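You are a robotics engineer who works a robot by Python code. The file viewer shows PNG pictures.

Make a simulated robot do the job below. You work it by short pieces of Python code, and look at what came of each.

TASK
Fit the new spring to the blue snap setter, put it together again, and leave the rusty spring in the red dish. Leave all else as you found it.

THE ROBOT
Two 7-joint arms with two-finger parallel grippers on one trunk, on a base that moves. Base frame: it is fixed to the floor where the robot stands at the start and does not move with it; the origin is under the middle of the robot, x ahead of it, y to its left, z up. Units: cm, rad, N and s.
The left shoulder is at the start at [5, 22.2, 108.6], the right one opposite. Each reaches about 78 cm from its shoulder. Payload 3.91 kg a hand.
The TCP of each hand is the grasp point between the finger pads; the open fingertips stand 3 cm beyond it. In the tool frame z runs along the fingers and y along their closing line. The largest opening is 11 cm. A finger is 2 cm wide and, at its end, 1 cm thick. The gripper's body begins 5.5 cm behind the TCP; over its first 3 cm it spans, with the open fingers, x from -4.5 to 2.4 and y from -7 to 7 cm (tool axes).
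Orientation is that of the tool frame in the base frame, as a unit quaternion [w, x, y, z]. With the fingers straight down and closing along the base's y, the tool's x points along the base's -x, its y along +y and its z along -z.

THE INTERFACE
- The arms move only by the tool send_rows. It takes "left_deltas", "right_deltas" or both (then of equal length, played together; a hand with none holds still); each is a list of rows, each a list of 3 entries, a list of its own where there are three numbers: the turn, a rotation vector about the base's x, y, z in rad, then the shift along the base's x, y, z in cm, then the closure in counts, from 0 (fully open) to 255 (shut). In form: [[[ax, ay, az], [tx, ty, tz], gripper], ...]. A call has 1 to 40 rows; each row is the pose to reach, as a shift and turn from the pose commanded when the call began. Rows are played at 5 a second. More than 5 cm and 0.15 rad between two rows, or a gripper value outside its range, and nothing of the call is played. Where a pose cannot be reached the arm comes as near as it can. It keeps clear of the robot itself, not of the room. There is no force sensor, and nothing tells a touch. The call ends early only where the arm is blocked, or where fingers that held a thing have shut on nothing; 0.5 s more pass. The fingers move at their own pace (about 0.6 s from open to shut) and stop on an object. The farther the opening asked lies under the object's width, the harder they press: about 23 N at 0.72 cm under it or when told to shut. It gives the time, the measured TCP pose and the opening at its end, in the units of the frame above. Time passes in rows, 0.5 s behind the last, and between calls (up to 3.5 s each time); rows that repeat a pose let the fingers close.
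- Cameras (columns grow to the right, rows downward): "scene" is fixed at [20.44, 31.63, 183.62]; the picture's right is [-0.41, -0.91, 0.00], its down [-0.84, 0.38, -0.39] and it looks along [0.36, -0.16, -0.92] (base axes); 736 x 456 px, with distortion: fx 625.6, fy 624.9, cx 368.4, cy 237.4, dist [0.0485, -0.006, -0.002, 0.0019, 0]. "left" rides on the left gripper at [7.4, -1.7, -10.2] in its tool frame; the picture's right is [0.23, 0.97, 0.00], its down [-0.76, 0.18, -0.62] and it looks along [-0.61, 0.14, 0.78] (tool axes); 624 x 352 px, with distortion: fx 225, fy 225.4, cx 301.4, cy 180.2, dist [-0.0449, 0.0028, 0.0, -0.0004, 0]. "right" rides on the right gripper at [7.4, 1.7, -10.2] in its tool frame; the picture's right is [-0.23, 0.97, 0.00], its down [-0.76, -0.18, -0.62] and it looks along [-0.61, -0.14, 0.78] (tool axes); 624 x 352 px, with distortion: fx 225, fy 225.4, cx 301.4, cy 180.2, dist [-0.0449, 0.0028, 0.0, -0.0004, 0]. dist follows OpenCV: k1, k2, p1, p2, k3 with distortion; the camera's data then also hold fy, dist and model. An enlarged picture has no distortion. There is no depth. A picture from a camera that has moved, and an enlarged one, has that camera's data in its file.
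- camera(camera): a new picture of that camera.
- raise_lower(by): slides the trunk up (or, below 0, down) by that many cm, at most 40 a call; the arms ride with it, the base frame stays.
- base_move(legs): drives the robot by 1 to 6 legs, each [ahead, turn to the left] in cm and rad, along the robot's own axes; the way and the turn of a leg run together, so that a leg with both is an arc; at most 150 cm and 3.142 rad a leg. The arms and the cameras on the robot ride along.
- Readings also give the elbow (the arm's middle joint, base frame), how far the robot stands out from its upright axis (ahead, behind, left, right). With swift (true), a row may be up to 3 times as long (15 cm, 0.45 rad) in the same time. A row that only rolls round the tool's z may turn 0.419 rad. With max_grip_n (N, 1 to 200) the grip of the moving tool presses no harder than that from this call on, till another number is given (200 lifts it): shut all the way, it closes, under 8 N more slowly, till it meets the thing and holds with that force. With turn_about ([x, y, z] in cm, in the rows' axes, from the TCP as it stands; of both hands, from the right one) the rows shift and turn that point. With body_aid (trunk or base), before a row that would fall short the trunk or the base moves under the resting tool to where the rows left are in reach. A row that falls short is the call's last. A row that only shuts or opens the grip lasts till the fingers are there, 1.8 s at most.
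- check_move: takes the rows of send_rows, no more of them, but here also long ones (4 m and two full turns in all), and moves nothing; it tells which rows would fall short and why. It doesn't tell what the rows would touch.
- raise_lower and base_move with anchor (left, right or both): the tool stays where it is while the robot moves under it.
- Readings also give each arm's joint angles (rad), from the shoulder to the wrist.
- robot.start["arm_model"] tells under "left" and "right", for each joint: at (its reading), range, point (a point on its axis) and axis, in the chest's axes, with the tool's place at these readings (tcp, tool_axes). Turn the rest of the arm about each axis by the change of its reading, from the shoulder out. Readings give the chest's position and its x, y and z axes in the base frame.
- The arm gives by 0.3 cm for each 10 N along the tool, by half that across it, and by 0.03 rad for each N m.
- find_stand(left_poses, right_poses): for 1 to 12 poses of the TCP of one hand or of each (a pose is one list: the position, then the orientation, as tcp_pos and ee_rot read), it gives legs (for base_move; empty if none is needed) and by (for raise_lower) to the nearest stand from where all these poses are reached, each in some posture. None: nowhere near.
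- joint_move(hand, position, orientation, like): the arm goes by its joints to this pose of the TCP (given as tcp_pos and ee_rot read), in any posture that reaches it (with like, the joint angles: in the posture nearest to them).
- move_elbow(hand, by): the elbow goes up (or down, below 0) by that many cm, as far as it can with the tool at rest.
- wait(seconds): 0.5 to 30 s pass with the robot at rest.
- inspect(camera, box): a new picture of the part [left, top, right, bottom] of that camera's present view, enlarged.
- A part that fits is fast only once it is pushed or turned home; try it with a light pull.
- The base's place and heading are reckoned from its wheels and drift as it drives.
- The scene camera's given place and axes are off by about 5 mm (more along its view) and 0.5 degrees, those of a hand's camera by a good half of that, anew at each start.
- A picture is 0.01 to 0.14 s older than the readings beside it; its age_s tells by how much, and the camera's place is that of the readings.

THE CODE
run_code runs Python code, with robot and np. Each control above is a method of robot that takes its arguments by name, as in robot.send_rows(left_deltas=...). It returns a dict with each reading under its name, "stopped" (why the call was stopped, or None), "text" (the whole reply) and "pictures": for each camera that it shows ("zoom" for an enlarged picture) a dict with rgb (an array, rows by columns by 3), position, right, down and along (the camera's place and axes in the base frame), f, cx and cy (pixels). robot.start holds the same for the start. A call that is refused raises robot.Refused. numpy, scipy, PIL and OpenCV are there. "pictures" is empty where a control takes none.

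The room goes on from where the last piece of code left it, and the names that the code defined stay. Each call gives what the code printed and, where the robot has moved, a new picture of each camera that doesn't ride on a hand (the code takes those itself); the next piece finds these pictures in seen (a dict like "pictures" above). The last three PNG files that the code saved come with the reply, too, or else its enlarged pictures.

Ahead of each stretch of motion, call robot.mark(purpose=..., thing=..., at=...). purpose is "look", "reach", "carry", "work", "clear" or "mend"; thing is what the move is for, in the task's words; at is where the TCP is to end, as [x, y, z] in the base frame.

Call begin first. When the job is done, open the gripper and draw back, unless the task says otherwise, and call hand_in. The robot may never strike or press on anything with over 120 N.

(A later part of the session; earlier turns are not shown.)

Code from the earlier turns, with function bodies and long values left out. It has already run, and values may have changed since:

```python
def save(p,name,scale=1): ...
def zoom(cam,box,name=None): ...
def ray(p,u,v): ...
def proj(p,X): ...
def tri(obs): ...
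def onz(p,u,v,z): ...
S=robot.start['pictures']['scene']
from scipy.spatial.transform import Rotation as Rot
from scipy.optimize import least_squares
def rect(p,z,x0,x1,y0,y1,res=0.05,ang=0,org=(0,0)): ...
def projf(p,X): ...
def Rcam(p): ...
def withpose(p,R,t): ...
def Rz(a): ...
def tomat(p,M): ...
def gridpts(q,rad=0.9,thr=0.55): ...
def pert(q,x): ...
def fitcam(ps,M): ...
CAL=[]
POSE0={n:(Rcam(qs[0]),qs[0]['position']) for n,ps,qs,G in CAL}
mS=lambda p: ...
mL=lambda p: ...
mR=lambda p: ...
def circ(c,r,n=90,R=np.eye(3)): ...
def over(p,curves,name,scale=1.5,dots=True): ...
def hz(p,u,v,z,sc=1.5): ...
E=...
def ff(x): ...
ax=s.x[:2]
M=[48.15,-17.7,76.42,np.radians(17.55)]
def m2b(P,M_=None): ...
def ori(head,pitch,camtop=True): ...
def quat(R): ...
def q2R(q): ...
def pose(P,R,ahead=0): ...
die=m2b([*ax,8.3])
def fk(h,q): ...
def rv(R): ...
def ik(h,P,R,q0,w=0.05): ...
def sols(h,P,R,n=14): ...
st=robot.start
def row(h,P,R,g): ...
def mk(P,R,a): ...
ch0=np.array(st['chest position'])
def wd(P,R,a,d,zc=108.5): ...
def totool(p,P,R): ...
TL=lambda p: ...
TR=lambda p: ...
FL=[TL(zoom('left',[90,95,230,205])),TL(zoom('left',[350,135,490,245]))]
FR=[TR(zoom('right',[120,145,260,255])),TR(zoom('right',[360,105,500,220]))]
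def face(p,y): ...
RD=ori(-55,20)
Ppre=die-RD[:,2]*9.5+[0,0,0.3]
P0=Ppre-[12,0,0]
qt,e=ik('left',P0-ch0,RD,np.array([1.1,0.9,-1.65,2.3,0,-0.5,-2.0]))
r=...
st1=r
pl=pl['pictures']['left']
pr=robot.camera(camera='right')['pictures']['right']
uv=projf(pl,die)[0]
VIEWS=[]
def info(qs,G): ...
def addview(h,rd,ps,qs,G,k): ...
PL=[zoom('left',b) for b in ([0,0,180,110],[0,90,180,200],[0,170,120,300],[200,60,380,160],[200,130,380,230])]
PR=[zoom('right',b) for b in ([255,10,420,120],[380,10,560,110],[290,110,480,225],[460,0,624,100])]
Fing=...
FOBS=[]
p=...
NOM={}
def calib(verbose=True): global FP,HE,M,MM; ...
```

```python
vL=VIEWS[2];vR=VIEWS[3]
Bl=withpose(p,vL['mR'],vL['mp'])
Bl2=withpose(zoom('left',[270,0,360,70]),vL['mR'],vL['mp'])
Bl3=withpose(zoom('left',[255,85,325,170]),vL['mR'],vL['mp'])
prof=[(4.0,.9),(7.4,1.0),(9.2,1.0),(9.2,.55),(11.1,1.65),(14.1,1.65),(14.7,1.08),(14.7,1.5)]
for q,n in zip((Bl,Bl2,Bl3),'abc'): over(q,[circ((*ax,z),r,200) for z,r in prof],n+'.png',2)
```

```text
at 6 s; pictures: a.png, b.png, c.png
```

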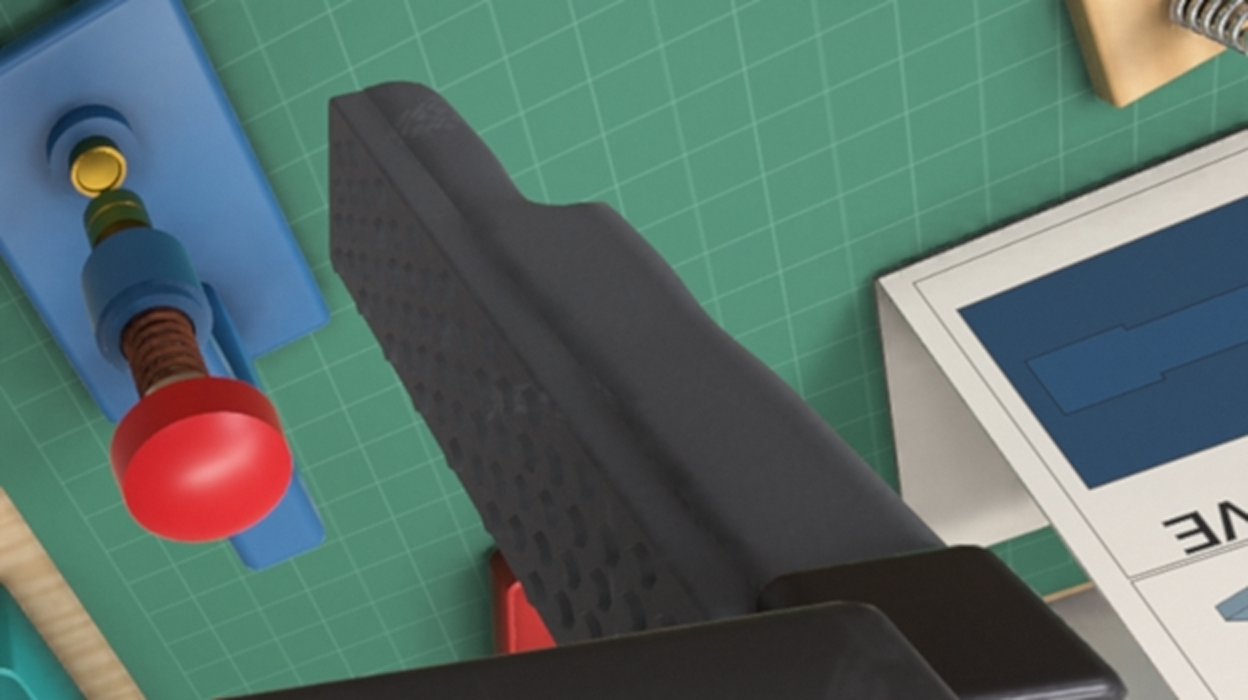

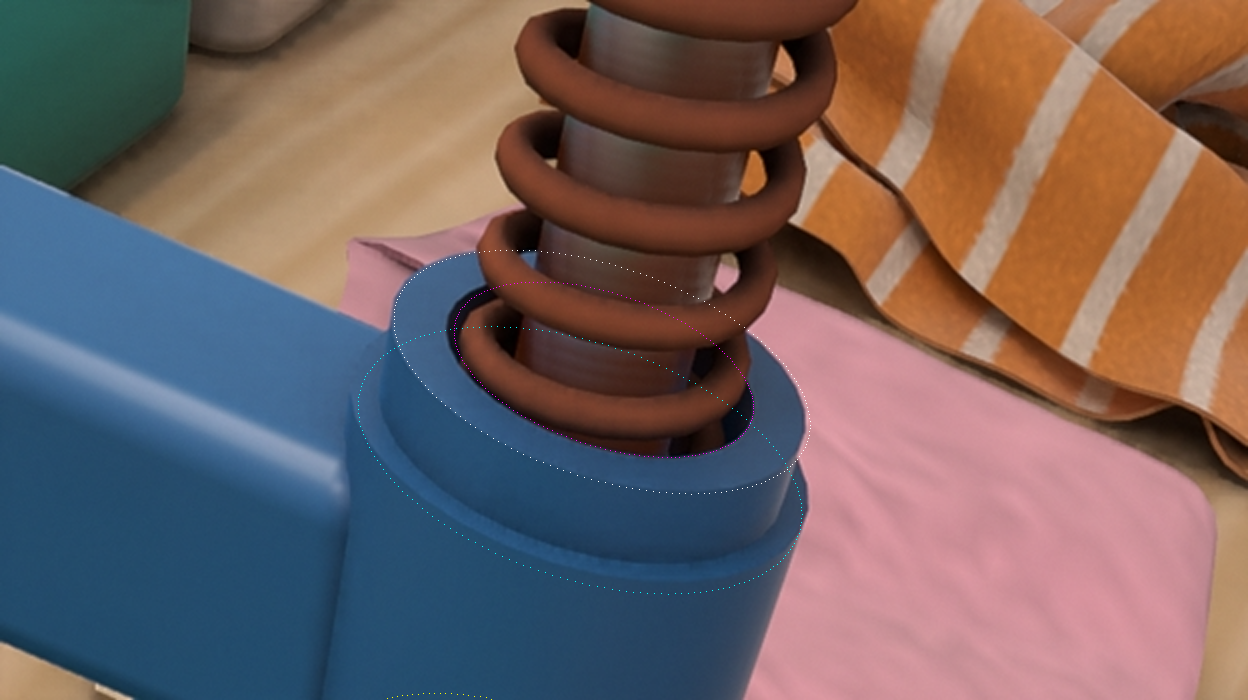

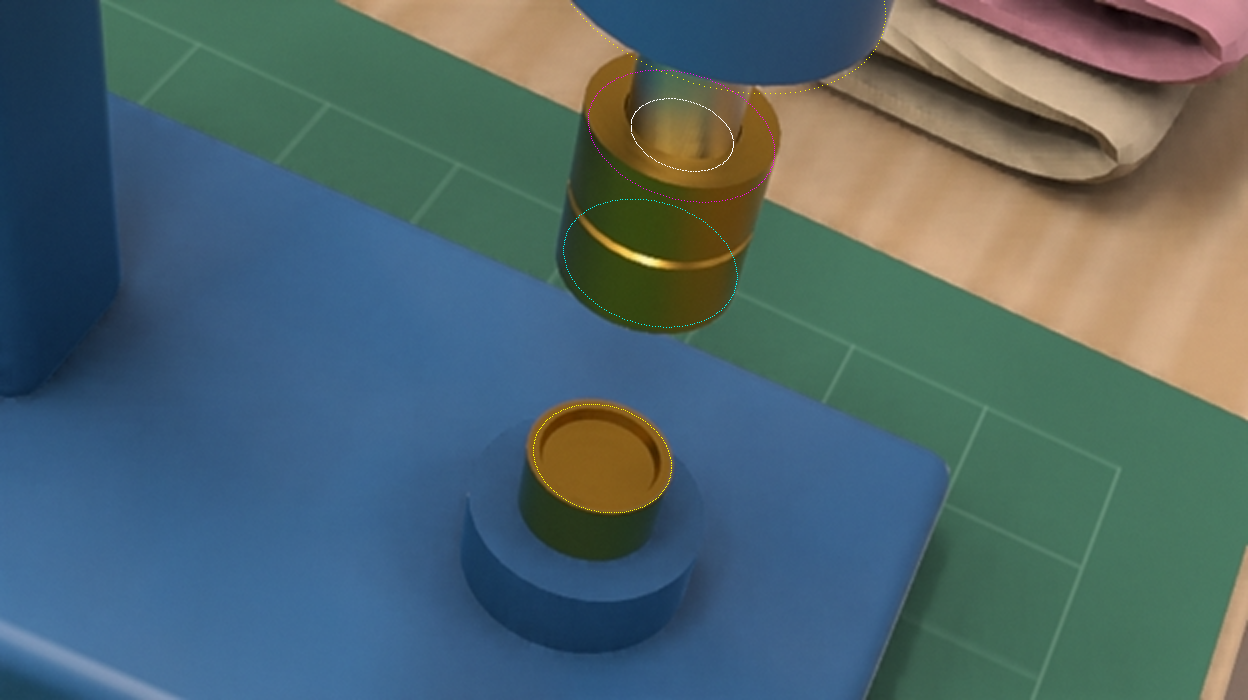

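```python
E2={
'anvil':(4,.95,[(Bl3,527,447),(Bl3,590,399),(Bl3,673,466),(Bl3,612,513),(Bl3,550,490),(Bl3,645,416)]),
'dietop':(9.4,1.05,[(Bl3,584,106),(Bl3,780,133),(Bl3,705,188),(Bl3,620,161),(Bl3,605,65),(Bl3,765,98)]),
'diebot':(7.4,1.05,[(Bl3,557,250),(Bl3,668,333),(Bl3,595,310),(Bl3,735,297)]),
'guidebot':(11.2,1.7,[(Bl3,785,86),(Bl3,640,55),(Bl3,572,1),(Bl3,875,48)]),
'top':(14.7,1.5,[(Bl2,390,322),(Bl2,806,418),(Bl2,692,494),(Bl2,470,253),(Bl2,500,439)]),
'pocket':(14.7,1.1,[(Bl2,447,331),(Bl2,753,403),(Bl2,670,458),(Bl2,485,286),(Bl2,530,421)]),
}
def ff(x):
    r=[]
    for k,(n,(z,rr,pts)) in enumerate(E2.items()):
        z,rr=x[2+2*k:4+2*k]
        for p,u,v in pts: r.append(np.linalg.norm(hz(p,u,v,z,2)[:2]-x[:2])-rr)
        if n in('anvil','pocket'):
            for p,u,v in E[n][2]: r.append(0.4*(np.linalg.norm(hz(p,u,v,z)[:2]-x[:2])-rr))
    return r
s=least_squares(ff,[9.35,10.6]+[a for v in E2.values() for a in v[:2]])
print(s.x[:2].round(3),np.std(s.fun))
for k,n in enumerate(E2): print(n,s.x[2+2*k:4+2*k].round(2))
ax=s.x[:2];AX=m2b([*ax,0]);print(AX)
for u,v in ((626,112),(743,130),(690,160)): print('hole',np.linalg.norm(hz(Bl3,u,v,s.x[4],2)[:2]-ax))
def dax(p,u,v,sc,a=None):
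    a=ax if a is None else a
    o,d=ray(p,(u+.5)/sc-.5,(v+.5)/sc-.5);t=(a-o[:2])@d[:2]/(d[:2]@d[:2]);X=o+t*d
    return round(float(np.cross([*d[:2]/np.linalg.norm(d[:2]),0],[*(X[:2]-a),0])[2]),3),round(float(X[2]),2)
print('rod',dax(Bl2,561,140,2),dax(Bl2,745,172,2),'spring',dax(Bl2,496,155,2),dax(Bl2,806,170,2))
CMD={h:[np.array(st1[h+'_tcp_pos']),R_,0] for h,R_ in (('left',RD),('right',ori(0,90,False)))}
for v in VIEWS[2:]:
    h=v['h'];Rt=Rz(M[3])@v['mR']@HE[h][0].T;print(h,v['P'],m2b(v['mp'])-Rt@HE[h][1],np.degrees(rv(Rt@CMD[h][1].T)))
print(P0)
```

```text
[ 9.373 10.647] 0.012753511923758776
anvil [4.02 0.95]
dietop [9.39 1.04]
diebot [7.34 1.05]
guidebot [11.19  1.7 ]
top [14.69  1.49]
pocket [14.7  1.1]
[54.16040933 -4.50084661 76.09098095]
hole 0.6141067333221125
hole 0.6350811917363002
hole 0.6309093170650648
rod (0.604, 15.92) (-0.596, 16.07) spring (0.995, 15.74) (-0.969, 16.2)
left [48.57  2.62 88.29] [48.60253508  2.64223475 88.21982625] [-0.1772625  -0.1095444   0.10484345]
right [ 50.87 -10.62 113.15] [ 50.79413988 -10.71423361 113.18525826] [ 0.01730953  0.0245495  -0.14058783]
[36.7304505   2.59338364 88.26919136]
at 6 s; pictures: none, as the robot has not moved
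```

```python
from scipy.interpolate import PchipInterpolator, CubicHermiteSpline
CMD['left'][0]=np.array([48.60,2.63,88.26]);CMD['right'][0]=np.array([50.83,-10.67,113.19])
cnt=lambda w:255*(1-w/11.)
def path(h,wps,n):
    P0_,R0,g0=CMD[h]
    ts=[0]+[w[0] for w in wps]
    Y=[np.concatenate([P0_,np.zeros(3),[g0]])]+[np.concatenate([w[1],rv(w[2]@R0.T),[w[3]]]) for w in wps]
    Y=np.array(Y);d=PchipInterpolator(ts,Y).derivative()(ts);d[0]=0;d[-1]=0
    sp=CubicHermiteSpline(ts,Y,d);out=[]
    for k in range(1,n+1):
        y=sp(min(k,ts[-1]));out.append((y[:3],Rot.from_rotvec(y[3:6]).as_matrix()@R0,float(np.clip(y[6],0,255))))
    return out
def show(r,hs=('left','right')):
    print('t',r['time'],'stopped',r['stopped'],'chest',r['chest position'])
    for h in hs:
        print(h,r[h+'_tcp_pos'],'err',(np.array(r[h+'_tcp_pos'])-CMD[h][0]).round(2),'rot err deg',np.degrees(rv(q2R(r[h+'_ee_rot'])@CMD[h][1].T)).round(2),'open',r[h+'_opening'],'q',r[h+'_joint angles'],'elbow',r[h+'_elbow'])
    if r['stopped']: print(r['text'])
def go(check=False,left=None,right=None,**kw):
    global LAST
    W={h:w for h,w in(('left',left),('right',right)) if w}
    n=max(w[-1][0] for w in W.values())
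    PP={h:path(h,w,n) for h,w in W.items()}
    args={h+'_deltas':[row(h,*a) for a in PP[h]] for h in W}
    if check:
        for k,a in args.items():
            T=np.array([[0,0,0]]+[b[1] for b in a]);A=np.array([[0,0,0]]+[b[0] for b in a]);print(k,'max step',np.linalg.norm(np.diff(T,axis=0),axis=1).max().round(2),np.linalg.norm(np.diff(A,axis=0),axis=1).max().round(3))
        t=robot.check_move(**args)['text'];print(t);return 'short' not in t
    r=robot.send_rows(**args,**kw)
    for h in W: CMD[h]=list(PP[h][-1])
    LAST=r;show(r);return r
RK=ori(0,90,False)
Z=lambda z:AX+[0,0,z]
PK=Z(21.6);PD=Z(8.65)-RD[:,2]*1.5
mv=dict(left=[(11,PD,RD,cnt(4.2))],right=[(6,PK+[0,0,6],RK,cnt(6.6)),(11,PK,RK,cnt(6.6))])
if go(True,**mv):
    robot.mark(purpose='reach',thing='upper die and red knob of the blue snap setter',at=PD.tolist())
    r=go(**mv)
```

```text
left_deltas max step 1.12 0.0
right_deltas max step 2.69 0.0
every row is in reach
t 8.8 stopped None chest [11.91, -0.08, 108.53]
left [53.27, -3.35, 85.18] err [-0.08 -0.   -0.07] rot err deg [-0.21 -0.14 -0.08] open 4.11 q [1.031, 0.679, -1.611, 2.082, -0.056, -0.525, -1.957] elbow [37.93, 39.06, 95.9]
right [54.06, -4.64, 97.69] err [-0.1  -0.14 -0.  ] rot err deg [-0.11  0.23 -0.  ] open 6.62 q [1.826, 0.387, -1.623, 1.684, -1.33, 1.592, -1.85] elbow [44.32, -31.76, 115.53]
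at 9 s; pictures: scene
```

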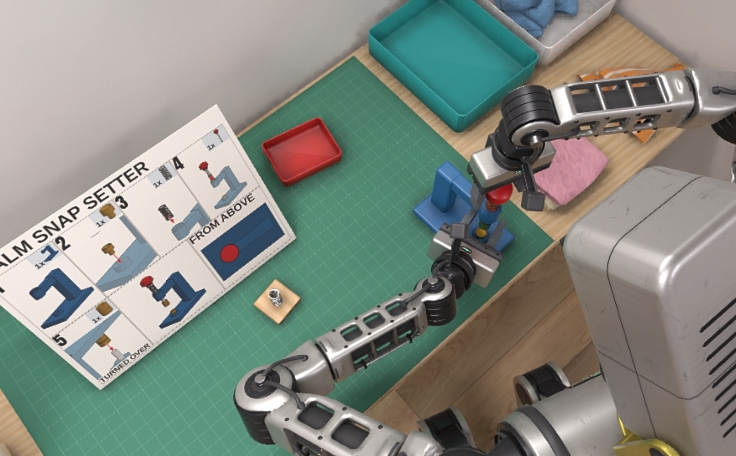

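```python
def est(h,p):
    # picture -> camera pose in mat frame from the readings and the calibration
    Rt=Rcam(p)@NOM[h][0].T;Pt=p['position']-Rt@NOM[h][1]
    return tomat(withpose(p,Rt@HE[h][0],Pt+Rt@HE[h][1]),M)
def locate(h,boxes=None):
    boxes=boxes or [[x,y,x+190,y+107] for y in (0,75,150) for x in (0,145,290,434)]
    ps=[zoom(h,b) for b in boxes];qs=[est(h,p) for p in ps]
    G=[gridpts(q,0.45) for q in qs]
    f=lambda x: np.concatenate([((projf(pert(q,x),g[:,:3])-g[:,3:])).ravel() for q,g in zip(qs,G) if len(g)]+[0.4*x[:3]/.003,0.4*x[3:]/.1])
    s=least_squares(f,np.zeros(6),loss='soft_l1',f_scale=0.7);q=pert(qs[0],s.x)
    Rt=Rcam(q)@HE[h][0].T;Pt=q['position']-Rt@HE[h][1]
    print(h,'n',sum(map(len,G)),'res',np.median(abs(s.fun)).round(2),'TCP seen',m2b(Pt).round(2),'vs cmd',(m2b(Pt)-CMD[h][0]).round(2),'rot',np.degrees(rv(Rz(M[3])@Rt@CMD[h][1].T)).round(2))
    LOC[h]=dict(R=Rcam(q),p=q['position'],Rt=Rt,Pt=Pt);return LOC[h]
LOC={'scene':dict(R=POSE0['scene'][0],p=POSE0['scene'][1])}
def full(h): return withpose(robot.camera(camera=h)['pictures'][h],LOC[h]['R'],LOC[h]['p'])
def zat(h,X,w):
    base=withpose({'left':pl,'right':pr,'scene':S}[h],LOC[h]['R'],LOC[h]['p']);u,v=projf(base,X)[0];H,W=base['rgb'].shape[:2];hh=w*H/W
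    u=np.clip(u,w/2,W-w/2);v=np.clip(v,hh/2,H-hh/2)
    return withpose(zoom(h,[int(u-w/2),int(v-hh/2),int(u+w/2),int(v+hh/2)]),LOC[h]['R'],LOC[h]['p'])
def pads(h,op):
    L=LOC[h];out=[]
    for sg in(-1,1):
        c=np.array([[-1,0,-3],[-1,0,3],[1,0,3],[1,0,-3]],float);c[:,1]=sg*(op/2+.06)
        out+= [np.linspace(c[i],c[i+1],60) for i in range(3)]
    return np.vstack(out)@L['Rt'].T+L['Pt']
prof=[(4.02,.95),(7.35,1.05),(9.39,1.05),(11.19,1.7),(14.7,1.5),(14.7,1.1),(19.96,2.22),(21.28,2.08)]
SET=[circ((*ax,z),r,200) for z,r in prof]
for h,z in (('left',8.65),('right',20.6)):
    L=locate(h);print('  axis in tool',(L['Rt'].T@(np.array([*ax,z])-L['Pt'])).round(2))
over(zat('left',[*ax,9],240),SET+[pads('left',4.11)],'a.png',1.8)
over(zat('right',[*ax,16],260),SET+[pads('right',6.62)],'b.png',1.8)
save(zat('scene',[*ax,12],150),'c.png',1.5)
```

```text
left n 32 res 0.14 TCP seen [53.36 -3.35 85.2 ] vs cmd [ 0.01 -0.   -0.05] rot [-0.26 -0.1  -0.05]
  axis in tool [0.04 0.01 1.48]
right n 87 res 0.2 TCP seen [54.1  -4.59 97.66] vs cmd [-0.06 -0.08 -0.03] rot [-0.18  0.22 -0.11]
  axis in tool [-0.06  0.09  0.97]
at 9 s; pictures: a.png, b.png, c.png
```

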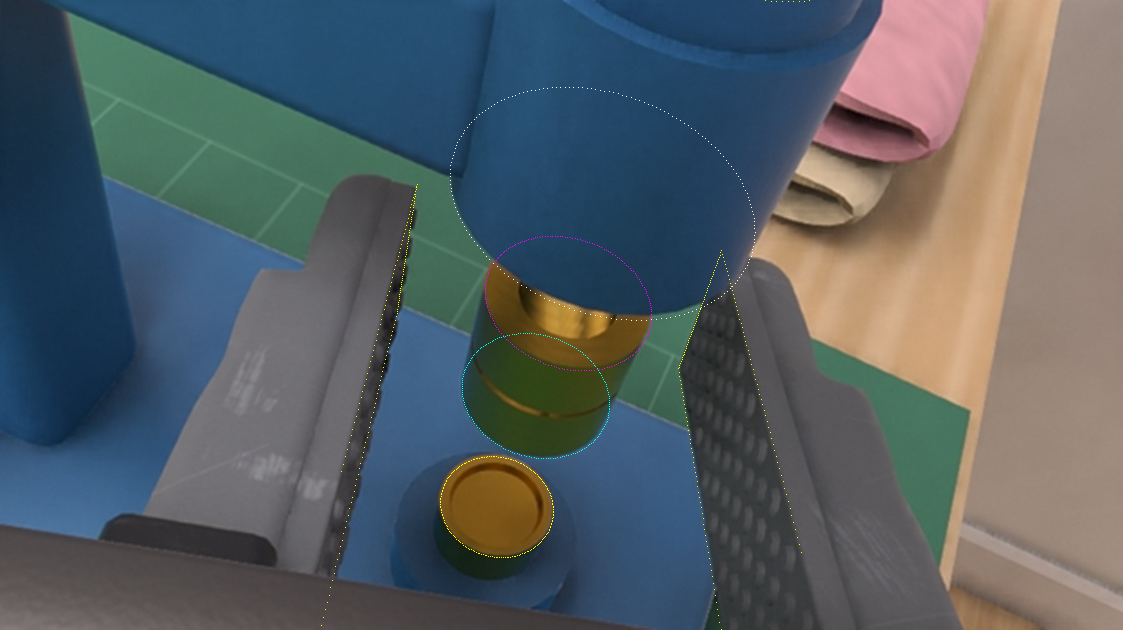

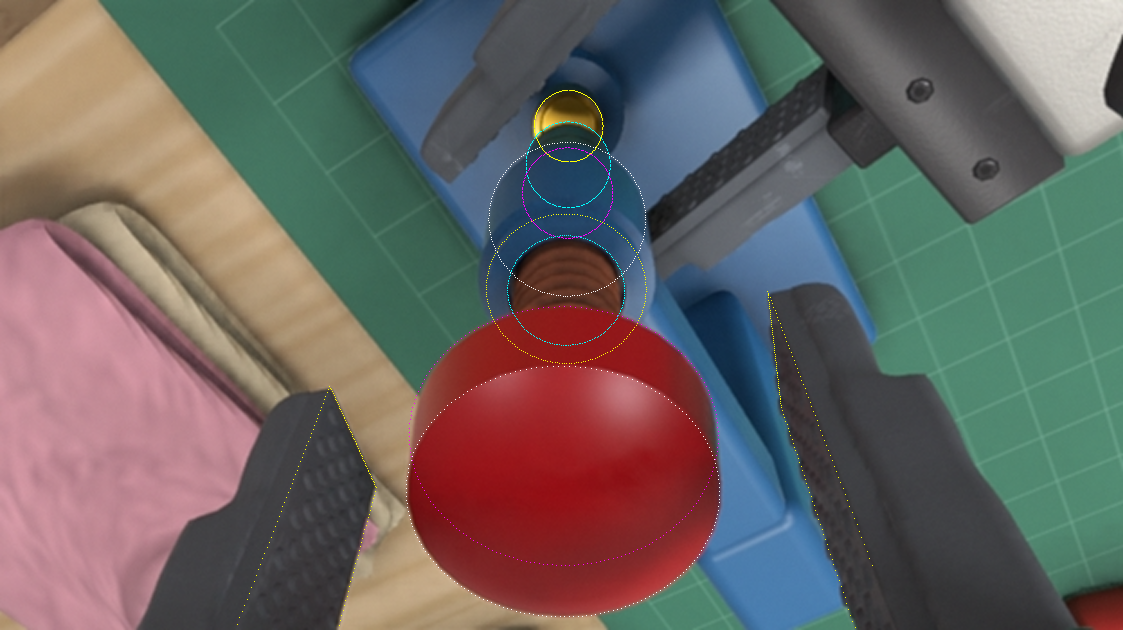

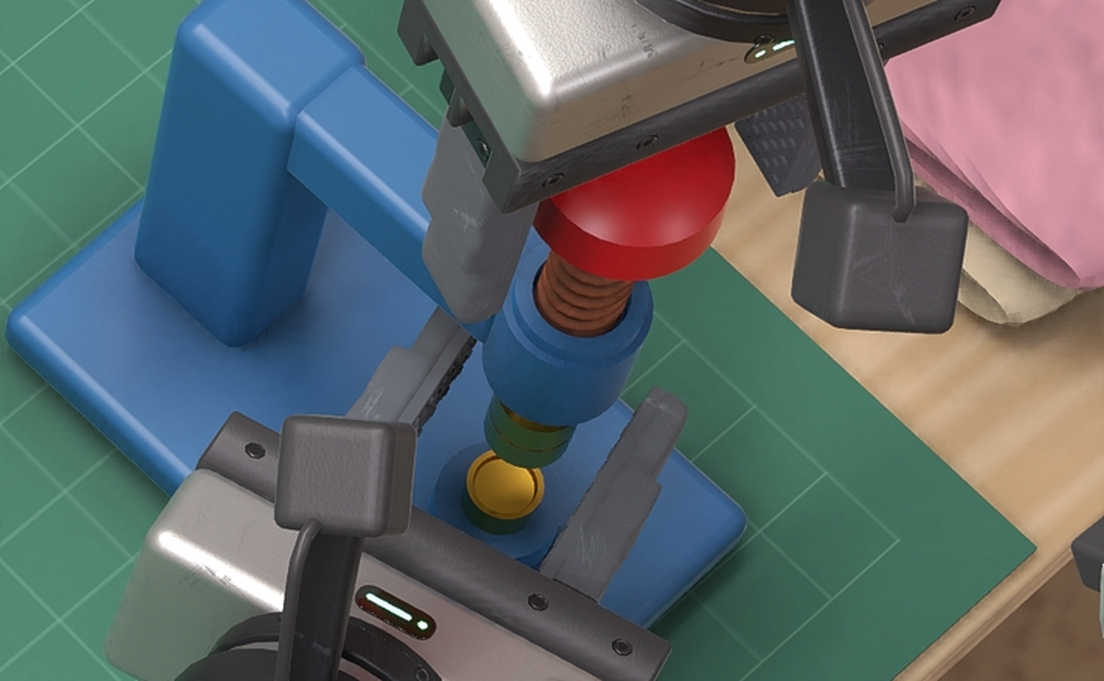

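```python
PK=PK+[0.06,0.09,0]
robot.mark(purpose='reach',thing='red knob and upper die of the blue snap setter',at=PD.tolist())
r=go(right=[(3,PK,RK,255),(5,PK,RK,255)],left=[(3,PD,RD,255),(5,PD,RD,255)])
for h,z in (('left',8.65),('right',20.6)):
    L=locate(h);print('  axis in tool',(L['Rt'].T@(np.array([*ax,z])-L['Pt'])).round(2))
G0={h:dict(LOC[h]) for h in('left','right')}
REF_L=zat('left',[*ax,9],240);REF_R=zat('right',[*ax,16],260)
over(REF_L,SET+[pads('left',r['left_opening'])],'a.png',1.8)
over(REF_R,SET+[pads('right',r['right_opening'])],'b.png',1.8)
```

```text
t 10.4 stopped None chest [11.91, -0.08, 108.53]
left [53.28, -3.32, 85.18] err [-0.07  0.03 -0.07] rot err deg [-0.38  0.02  0.07] open 1.99 q [1.03, 0.679, -1.609, 2.082, -0.054, -0.522, -1.953] elbow [37.61, 39.39, 95.88]
right [54.05, -4.49, 97.7] err [-0.17 -0.08  0.01] rot err deg [-0.23 -0.11 -0.11] open 4.27 q [1.826, 0.386, -1.623, 1.682, -1.333, 1.592, -1.848] elbow [44.35, -31.78, 115.67]
left n 31 res 0.15 TCP seen [53.38 -3.31 85.18] vs cmd [ 0.03  0.04 -0.08] rot [-0.43  0.03 -0.04]
  axis in tool [0.07 0.04 1.48]
right n 100 res 0.19 TCP seen [54.18 -4.51 97.66] vs cmd [-0.04 -0.1  -0.03] rot [-0.23 -0.04 -0.1 ]
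  axis in tool [0.02 0.02 0.97]
at 10 s; pictures: scene, a.png, b.png
```

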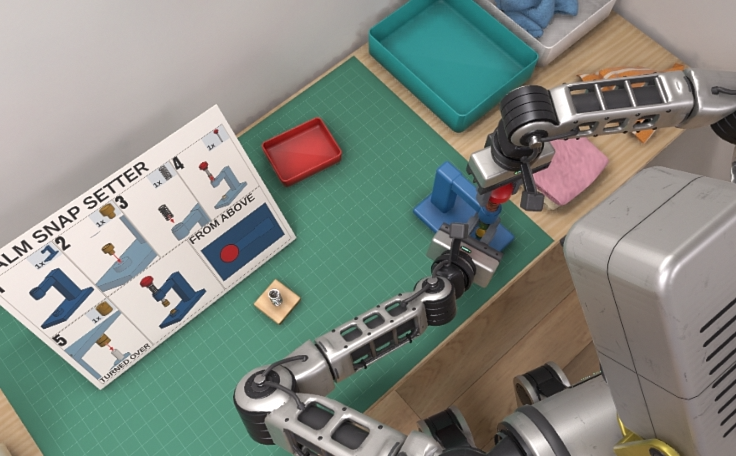

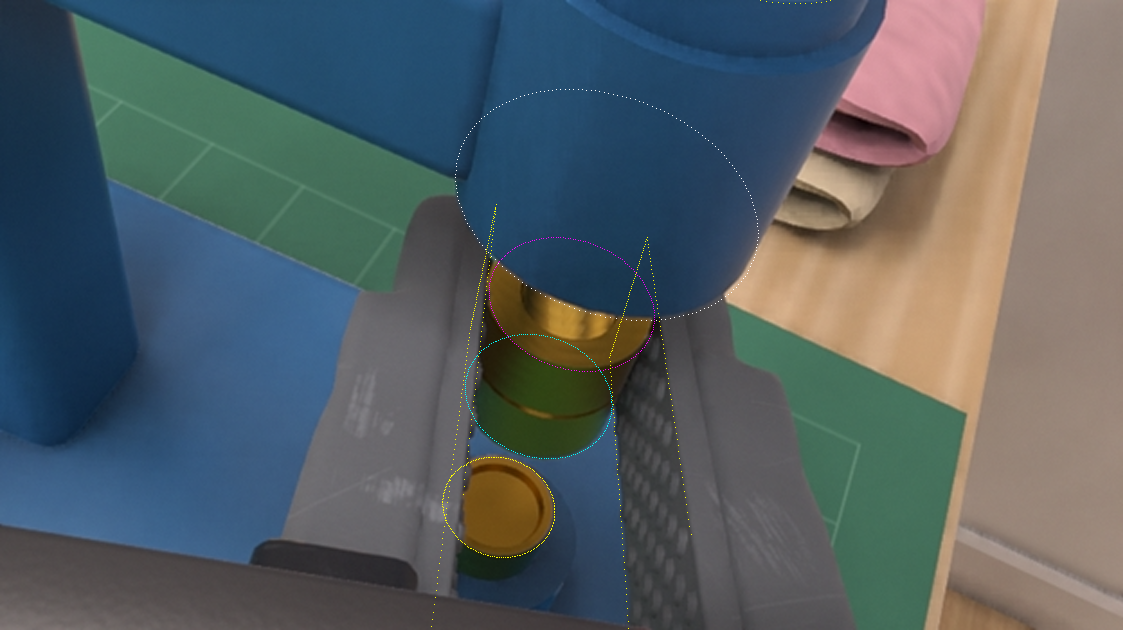

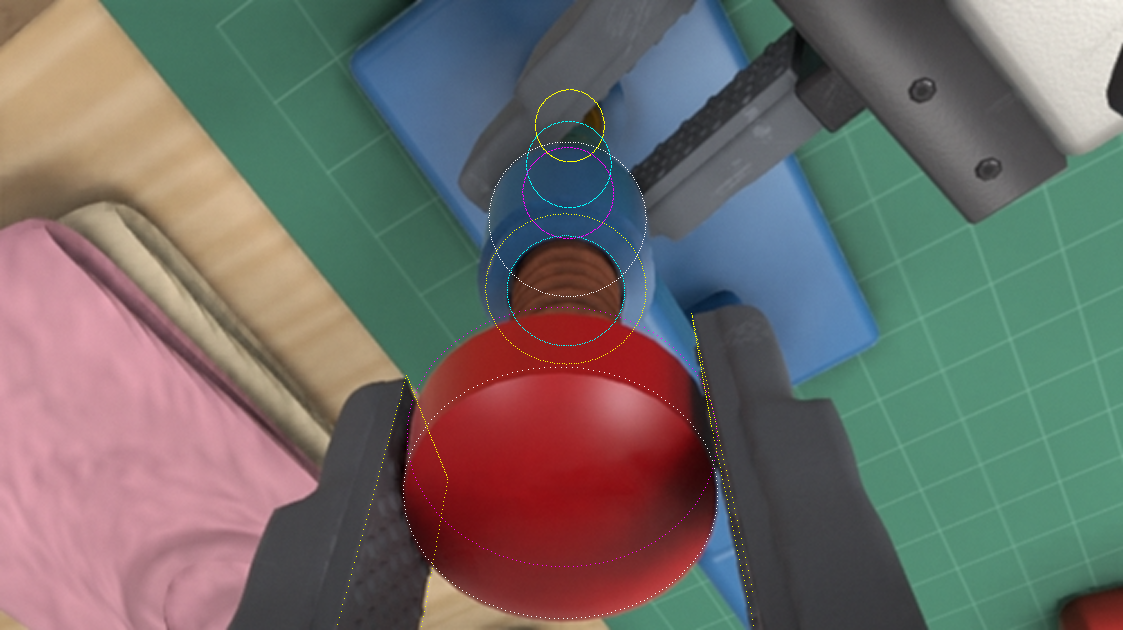

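```python
P1=PD-[0,0,2.5]
robot.mark(purpose='work',thing='upper die of the blue snap setter',at=P1.tolist())
r=go(left=[(9,P1,RD,255)])
for h,z in (('left',8.65-2.5),('right',20.6)):
    L=locate(h);print('  axis in tool',(L['Rt'].T@(np.array([*ax,z])-L['Pt'])).round(2))
def carried(h,G,X): return (X-G['Pt'])@G['Rt']@LOC[h]['Rt'].T+LOC[h]['Pt']
over(zat('left',[*ax,8],200),[SET[0],SET[3],carried('left',G0['left'],SET[1]),carried('left',G0['left'],SET[2])],'a.png',1.8)
over(zat('right',[*ax,16],260),SET[3:],'b.png',1.8)
save(zat('scene',[*ax,12],150),'c.png',1.5)
```

```text
t 12.4 stopped None chest [11.91, -0.08, 108.53]
left [53.36, -3.41, 82.67] err [ 0.01 -0.06 -0.08] rot err deg [-0.28  0.   -0.31] open 1.99 q [0.955, 0.668, -1.597, 2.026, -0.134, -0.482, -1.941] elbow [37.2, 38.98, 94.46]
right [54.05, -4.47, 97.7] err [-0.17 -0.06  0.01] rot err deg [-0.23 -0.11 -0.11] open 4.27 q [1.826, 0.384, -1.623, 1.682, -1.333, 1.592, -1.848] elbow [44.35, -31.78, 115.67]
left n 23 res 0.19 TCP seen [53.42 -3.24 82.65] vs cmd [ 0.07  0.11 -0.1 ] rot [-0.28 -0.03 -0.06]
  axis in tool [0.11 0.11 1.51]
right n 122 res 0.19 TCP seen [54.19 -4.5  97.66] vs cmd [-0.03 -0.09 -0.03] rot [-0.21 -0.06 -0.09]
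  axis in tool [0.03 0.   0.97]
at 12 s; pictures: scene, a.png, b.png, c.png
```

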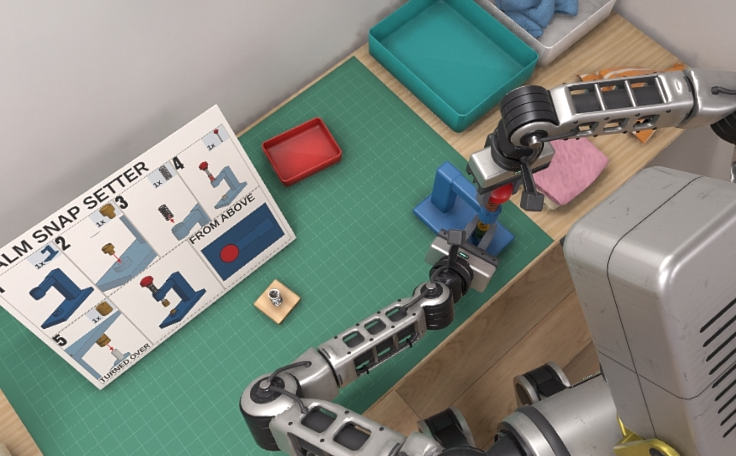

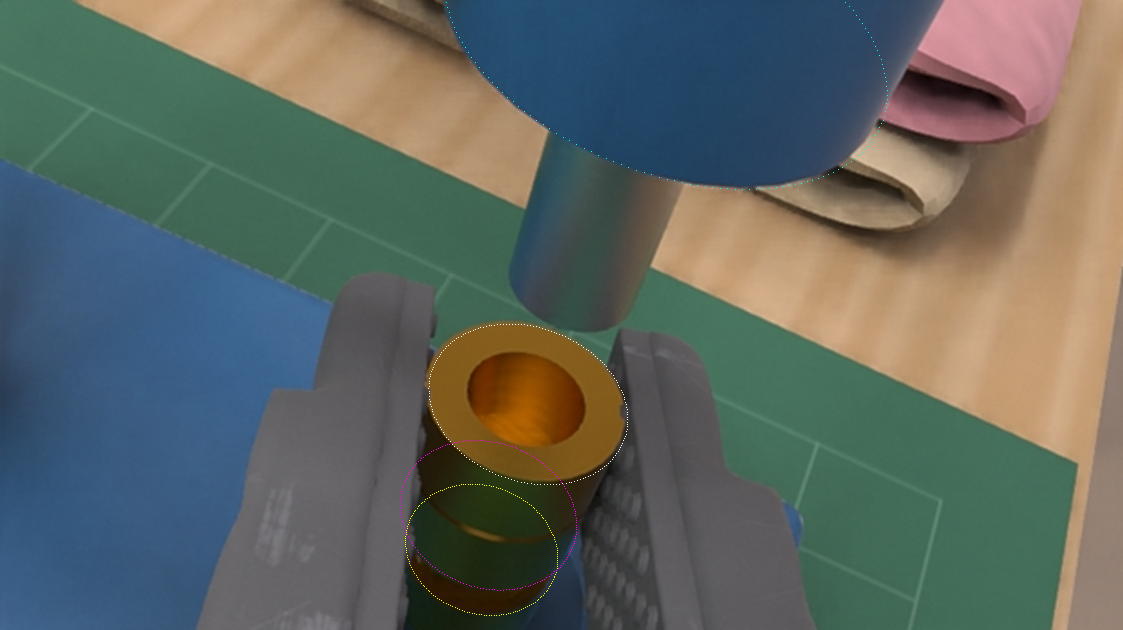

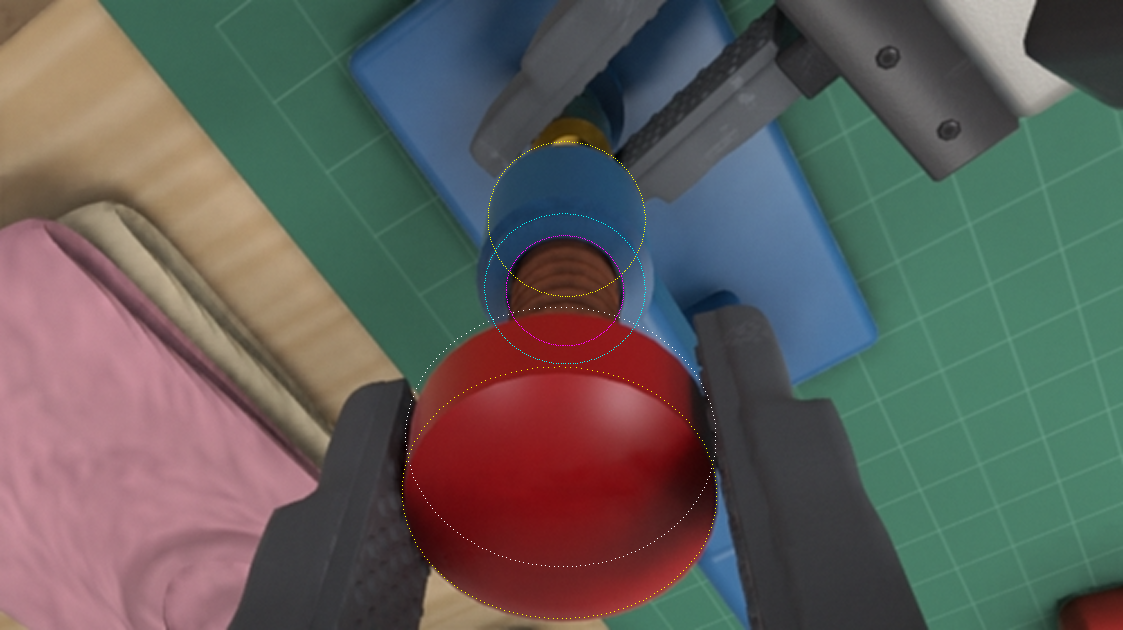

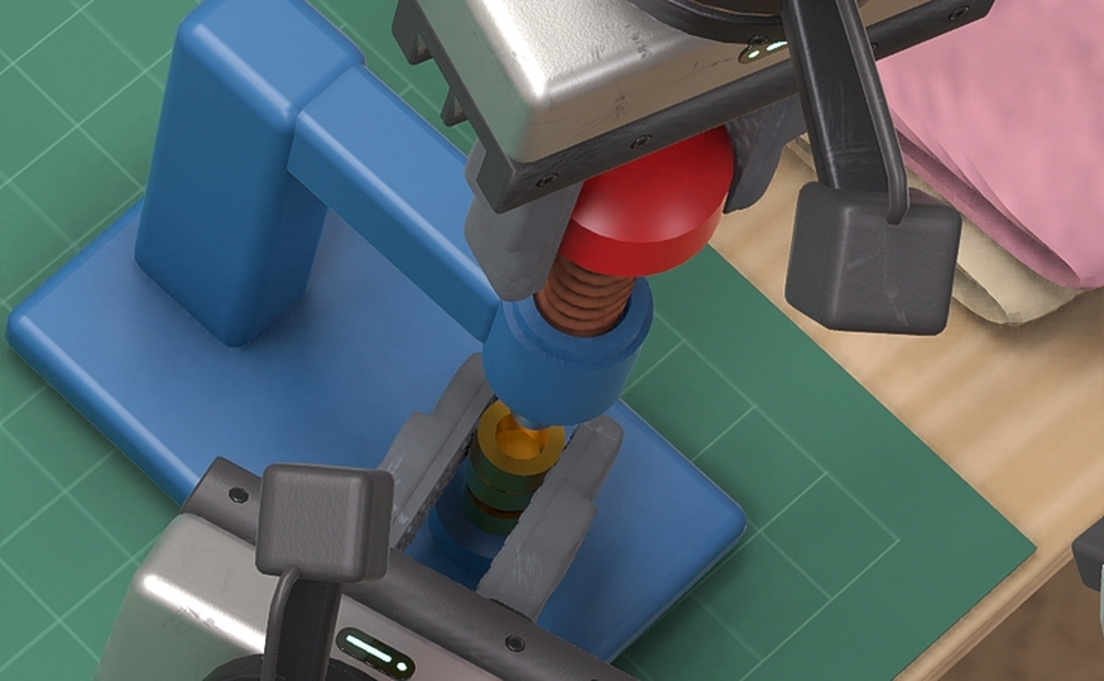

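```python
def fitc(obs,r,c0,fixr=True):
    f=lambda x:[np.linalg.norm(hz(p,u,v,x[2],sc)[:2]-x[:2])-r for p,sc,pts in obs for u,v in pts]
    s=least_squares(f,c0);return s.x.round(3),np.std(s.fun).round(3)
q=zat('left',[*ax,8],200)
s=least_squares(lambda x:[np.linalg.norm(hz(q,u,v,x[0],1.8)[:2]-ax)-.6 for u,v in((510,275),(585,331),(530,312),(630,315))],[8]);print('rod end',s.x,s.fun)
print('die bottom',carried('left',G0['left'],np.array([*ax,7.35])))
PA=P1+[-0.04,-0.07,-0.80]
robot.mark(purpose='carry',thing='upper die of the blue snap setter',at=PA.tolist())
r=go(left=[(4,PA,RD,255)])
L=locate('left');print('die bottom',carried('left',G0['left'],np.array([*ax,7.35])))
over(zat('left',[*ax,6],160),[SET[0],SET[3],carried('left',G0['left'],SET[1]),carried('left',G0['left'],SET[2])],'a.png',1.8)
save(zat('scene',[*ax,6],60),'c.png',1.5)
```

```text
rod end [8.52374895] [ 0.0384884  -0.03216268  0.03280533 -0.03905926]
die bottom [ 9.42994077 10.70687381  4.82368252]
t 13.5 stopped None chest [11.9, -0.08, 108.54]
left [53.43, -3.5, 81.99] err [ 0.12 -0.08  0.04] rot err deg [-0.31 -0.19  0.03] open 1.99 q [0.927, 0.658, -1.59, 2.007, -0.164, -0.473, -1.937] elbow [36.63, 38.76, 93.71]
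right [54.05, -4.47, 97.7] err [-0.17 -0.06  0.01] rot err deg [-0.23 -0.11 -0.11] open 4.27 q [1.826, 0.384, -1.623, 1.682, -1.333, 1.592, -1.848] elbow [44.35, -31.78, 115.67]
left n 19 res 0.13 TCP seen [53.31 -3.43 82.02] vs cmd [-0.   -0.02  0.07] rot [-0.42 -0.13 -0.02]
die bottom [ 9.2718623  10.55024729  4.19699104]
at 14 s; pictures: scene, a.png, c.png
```

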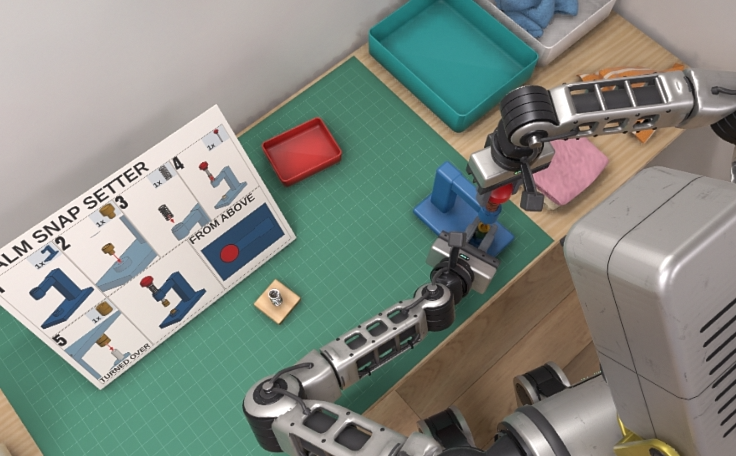

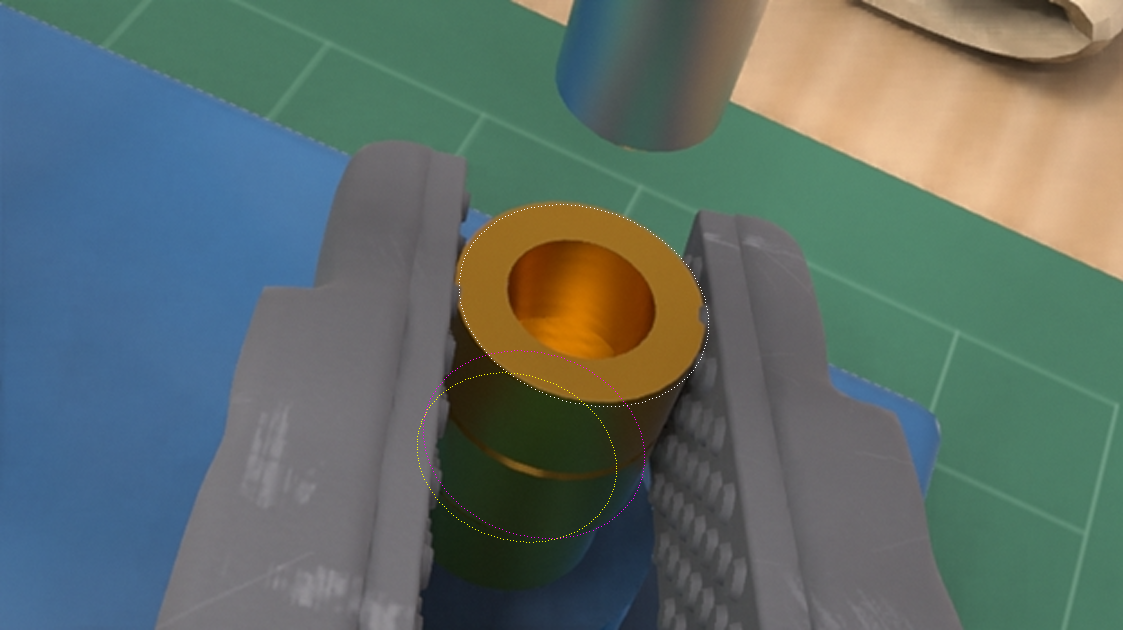

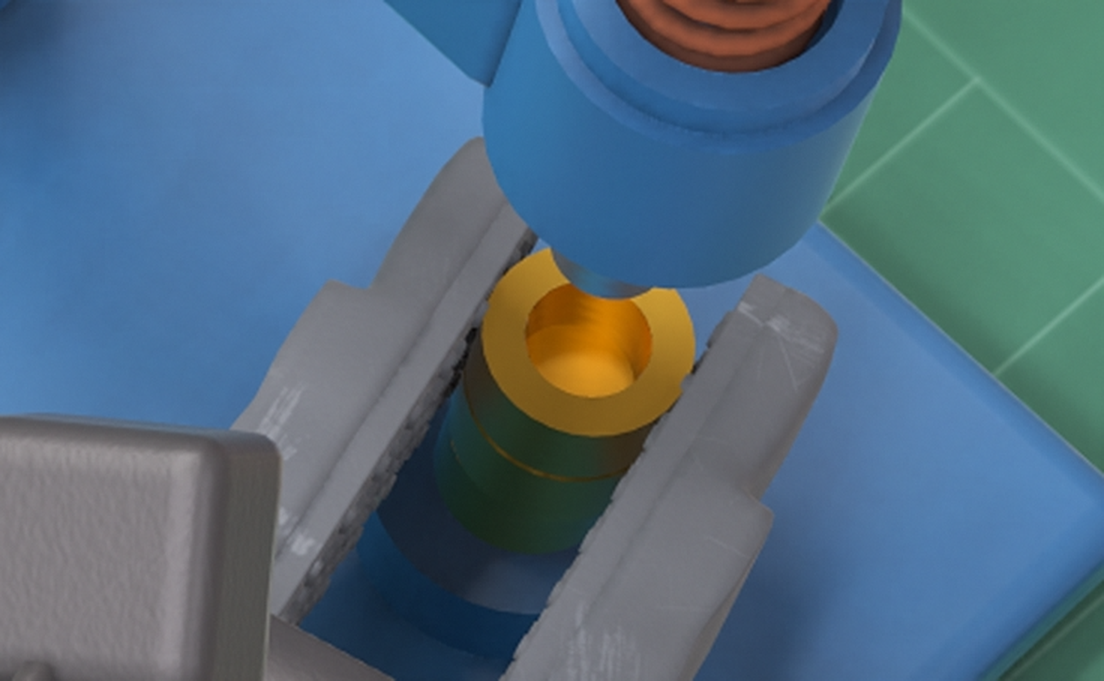

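```python
PA=PA+[0.03,0.07,-0.17]
r=go(left=[(2,PA,RD,255)])
L=locate('left');print('die bottom',carried('left',G0['left'],np.array([*ax,7.35])))
over(zat('left',[*ax,6],160),[SET[0],SET[3],carried('left',G0['left'],SET[1]),carried('left',G0['left'],SET[2])],'a.png',1.8)
over(zat('scene',[*ax,6],60),[SET[0],SET[3],carried('left',G0['left'],SET[1]),carried('left',G0['left'],SET[2])],'c.png',1.5)
```

```text
t 14.0 stopped None chest [11.88, -0.08, 108.54]
left [53.42, -3.49, 81.98] err [ 0.08 -0.14  0.2 ] rot err deg [-0.57 -0.42 -0.19] open 1.99 q [0.925, 0.658, -1.587, 2.005, -0.169, -0.468, -1.936] elbow [36.45, 38.74, 93.66]
right [54.04, -4.46, 97.71] err [-0.18 -0.05  0.02] rot err deg [-0.23 -0.23 -0.11] open 4.27 q [1.826, 0.384, -1.623, 1.682, -1.335, 1.59, -1.848] elbow [44.35, -31.78, 115.67]
left n 18 res 0.13 TCP seen [53.32 -3.42 81.99] vs cmd [-0.02 -0.07  0.2 ] rot [-0.53 -0.23 -0.12]
die bottom [ 9.28399116 10.55494014  4.16626226]
at 14 s; pictures: scene, a.png, c.png
```

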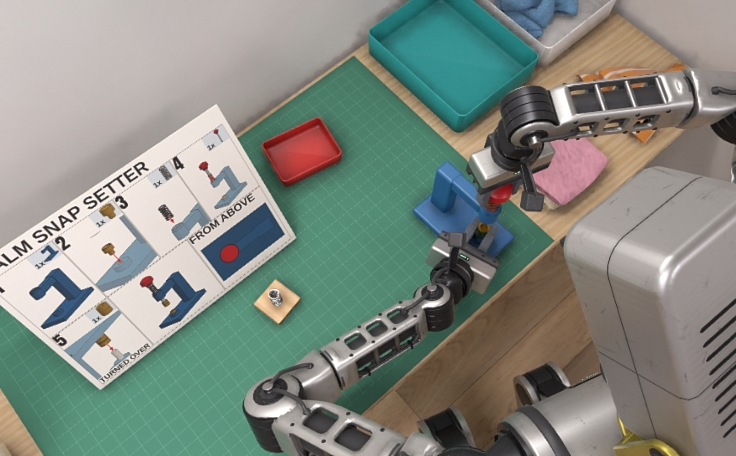

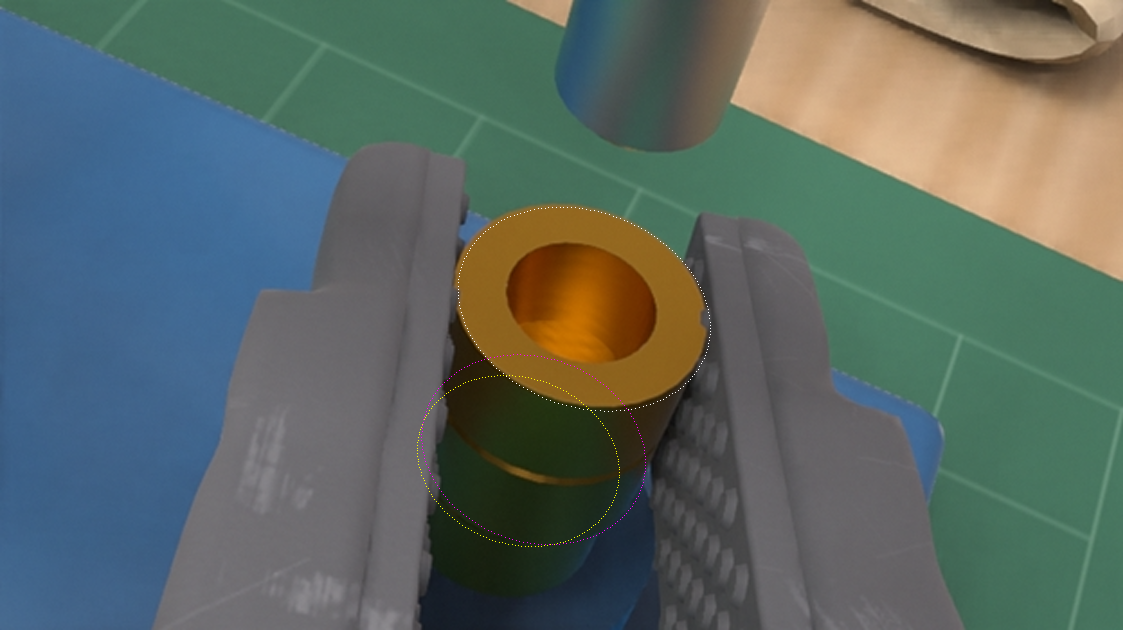

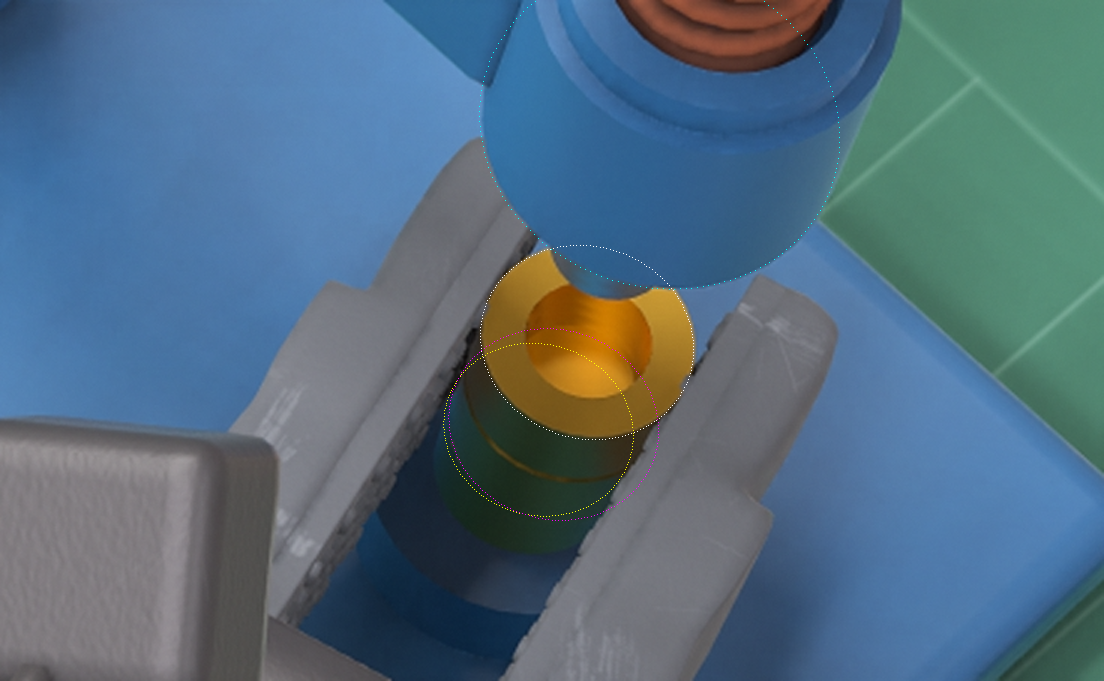

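```python
PA=PA+[0,-0.05,0.22]
robot.mark(purpose='clear',thing='upper die of the blue snap setter',at=PA.tolist())
r=go(left=[(1,PA,RD,255),(2,PA,RD,cnt(2.4)),(4,PA,RD,cnt(4.2))])
L=locate('left')
D0=[circ((9.284,10.555,4.17),1.05,200),circ((9.284,10.555,6.21),1.05,200)]
over(zat('left',[*ax,5],140),[SET[0],SET[3]]+D0,'a.png',1.8)
over(zat('scene',[*ax,6],60),[SET[0],SET[3]]+D0,'c.png',1.5)
over(zat('right',[*ax,6],100),[SET[0],SET[3]]+D0,'b.png',1.5)
```

```text
t 15.4 stopped None chest [11.91, -0.08, 108.53]
left [53.33, -3.34, 81.95] err [-0.01  0.06 -0.05] rot err deg [-0.13 -0.03  0.15] open 4.21 q [0.934, 0.661, -1.593, 2.012, -0.157, -0.48, -1.937] elbow [36.52, 39.0, 94.13]
right [54.05, -4.47, 97.71] err [-0.17 -0.06  0.02] rot err deg [-0.23 -0.11 -0.11] open 4.27 q [1.826, 0.384, -1.623, 1.682, -1.333, 1.592, -1.848] elbow [44.35, -31.78, 115.67]
left n 20 res 0.14 TCP seen [53.36 -3.29 81.95] vs cmd [ 0.02  0.11 -0.06] rot [-0.16 -0.06  0.16]
at 15 s; pictures: scene, a.png, c.png, b.png
```

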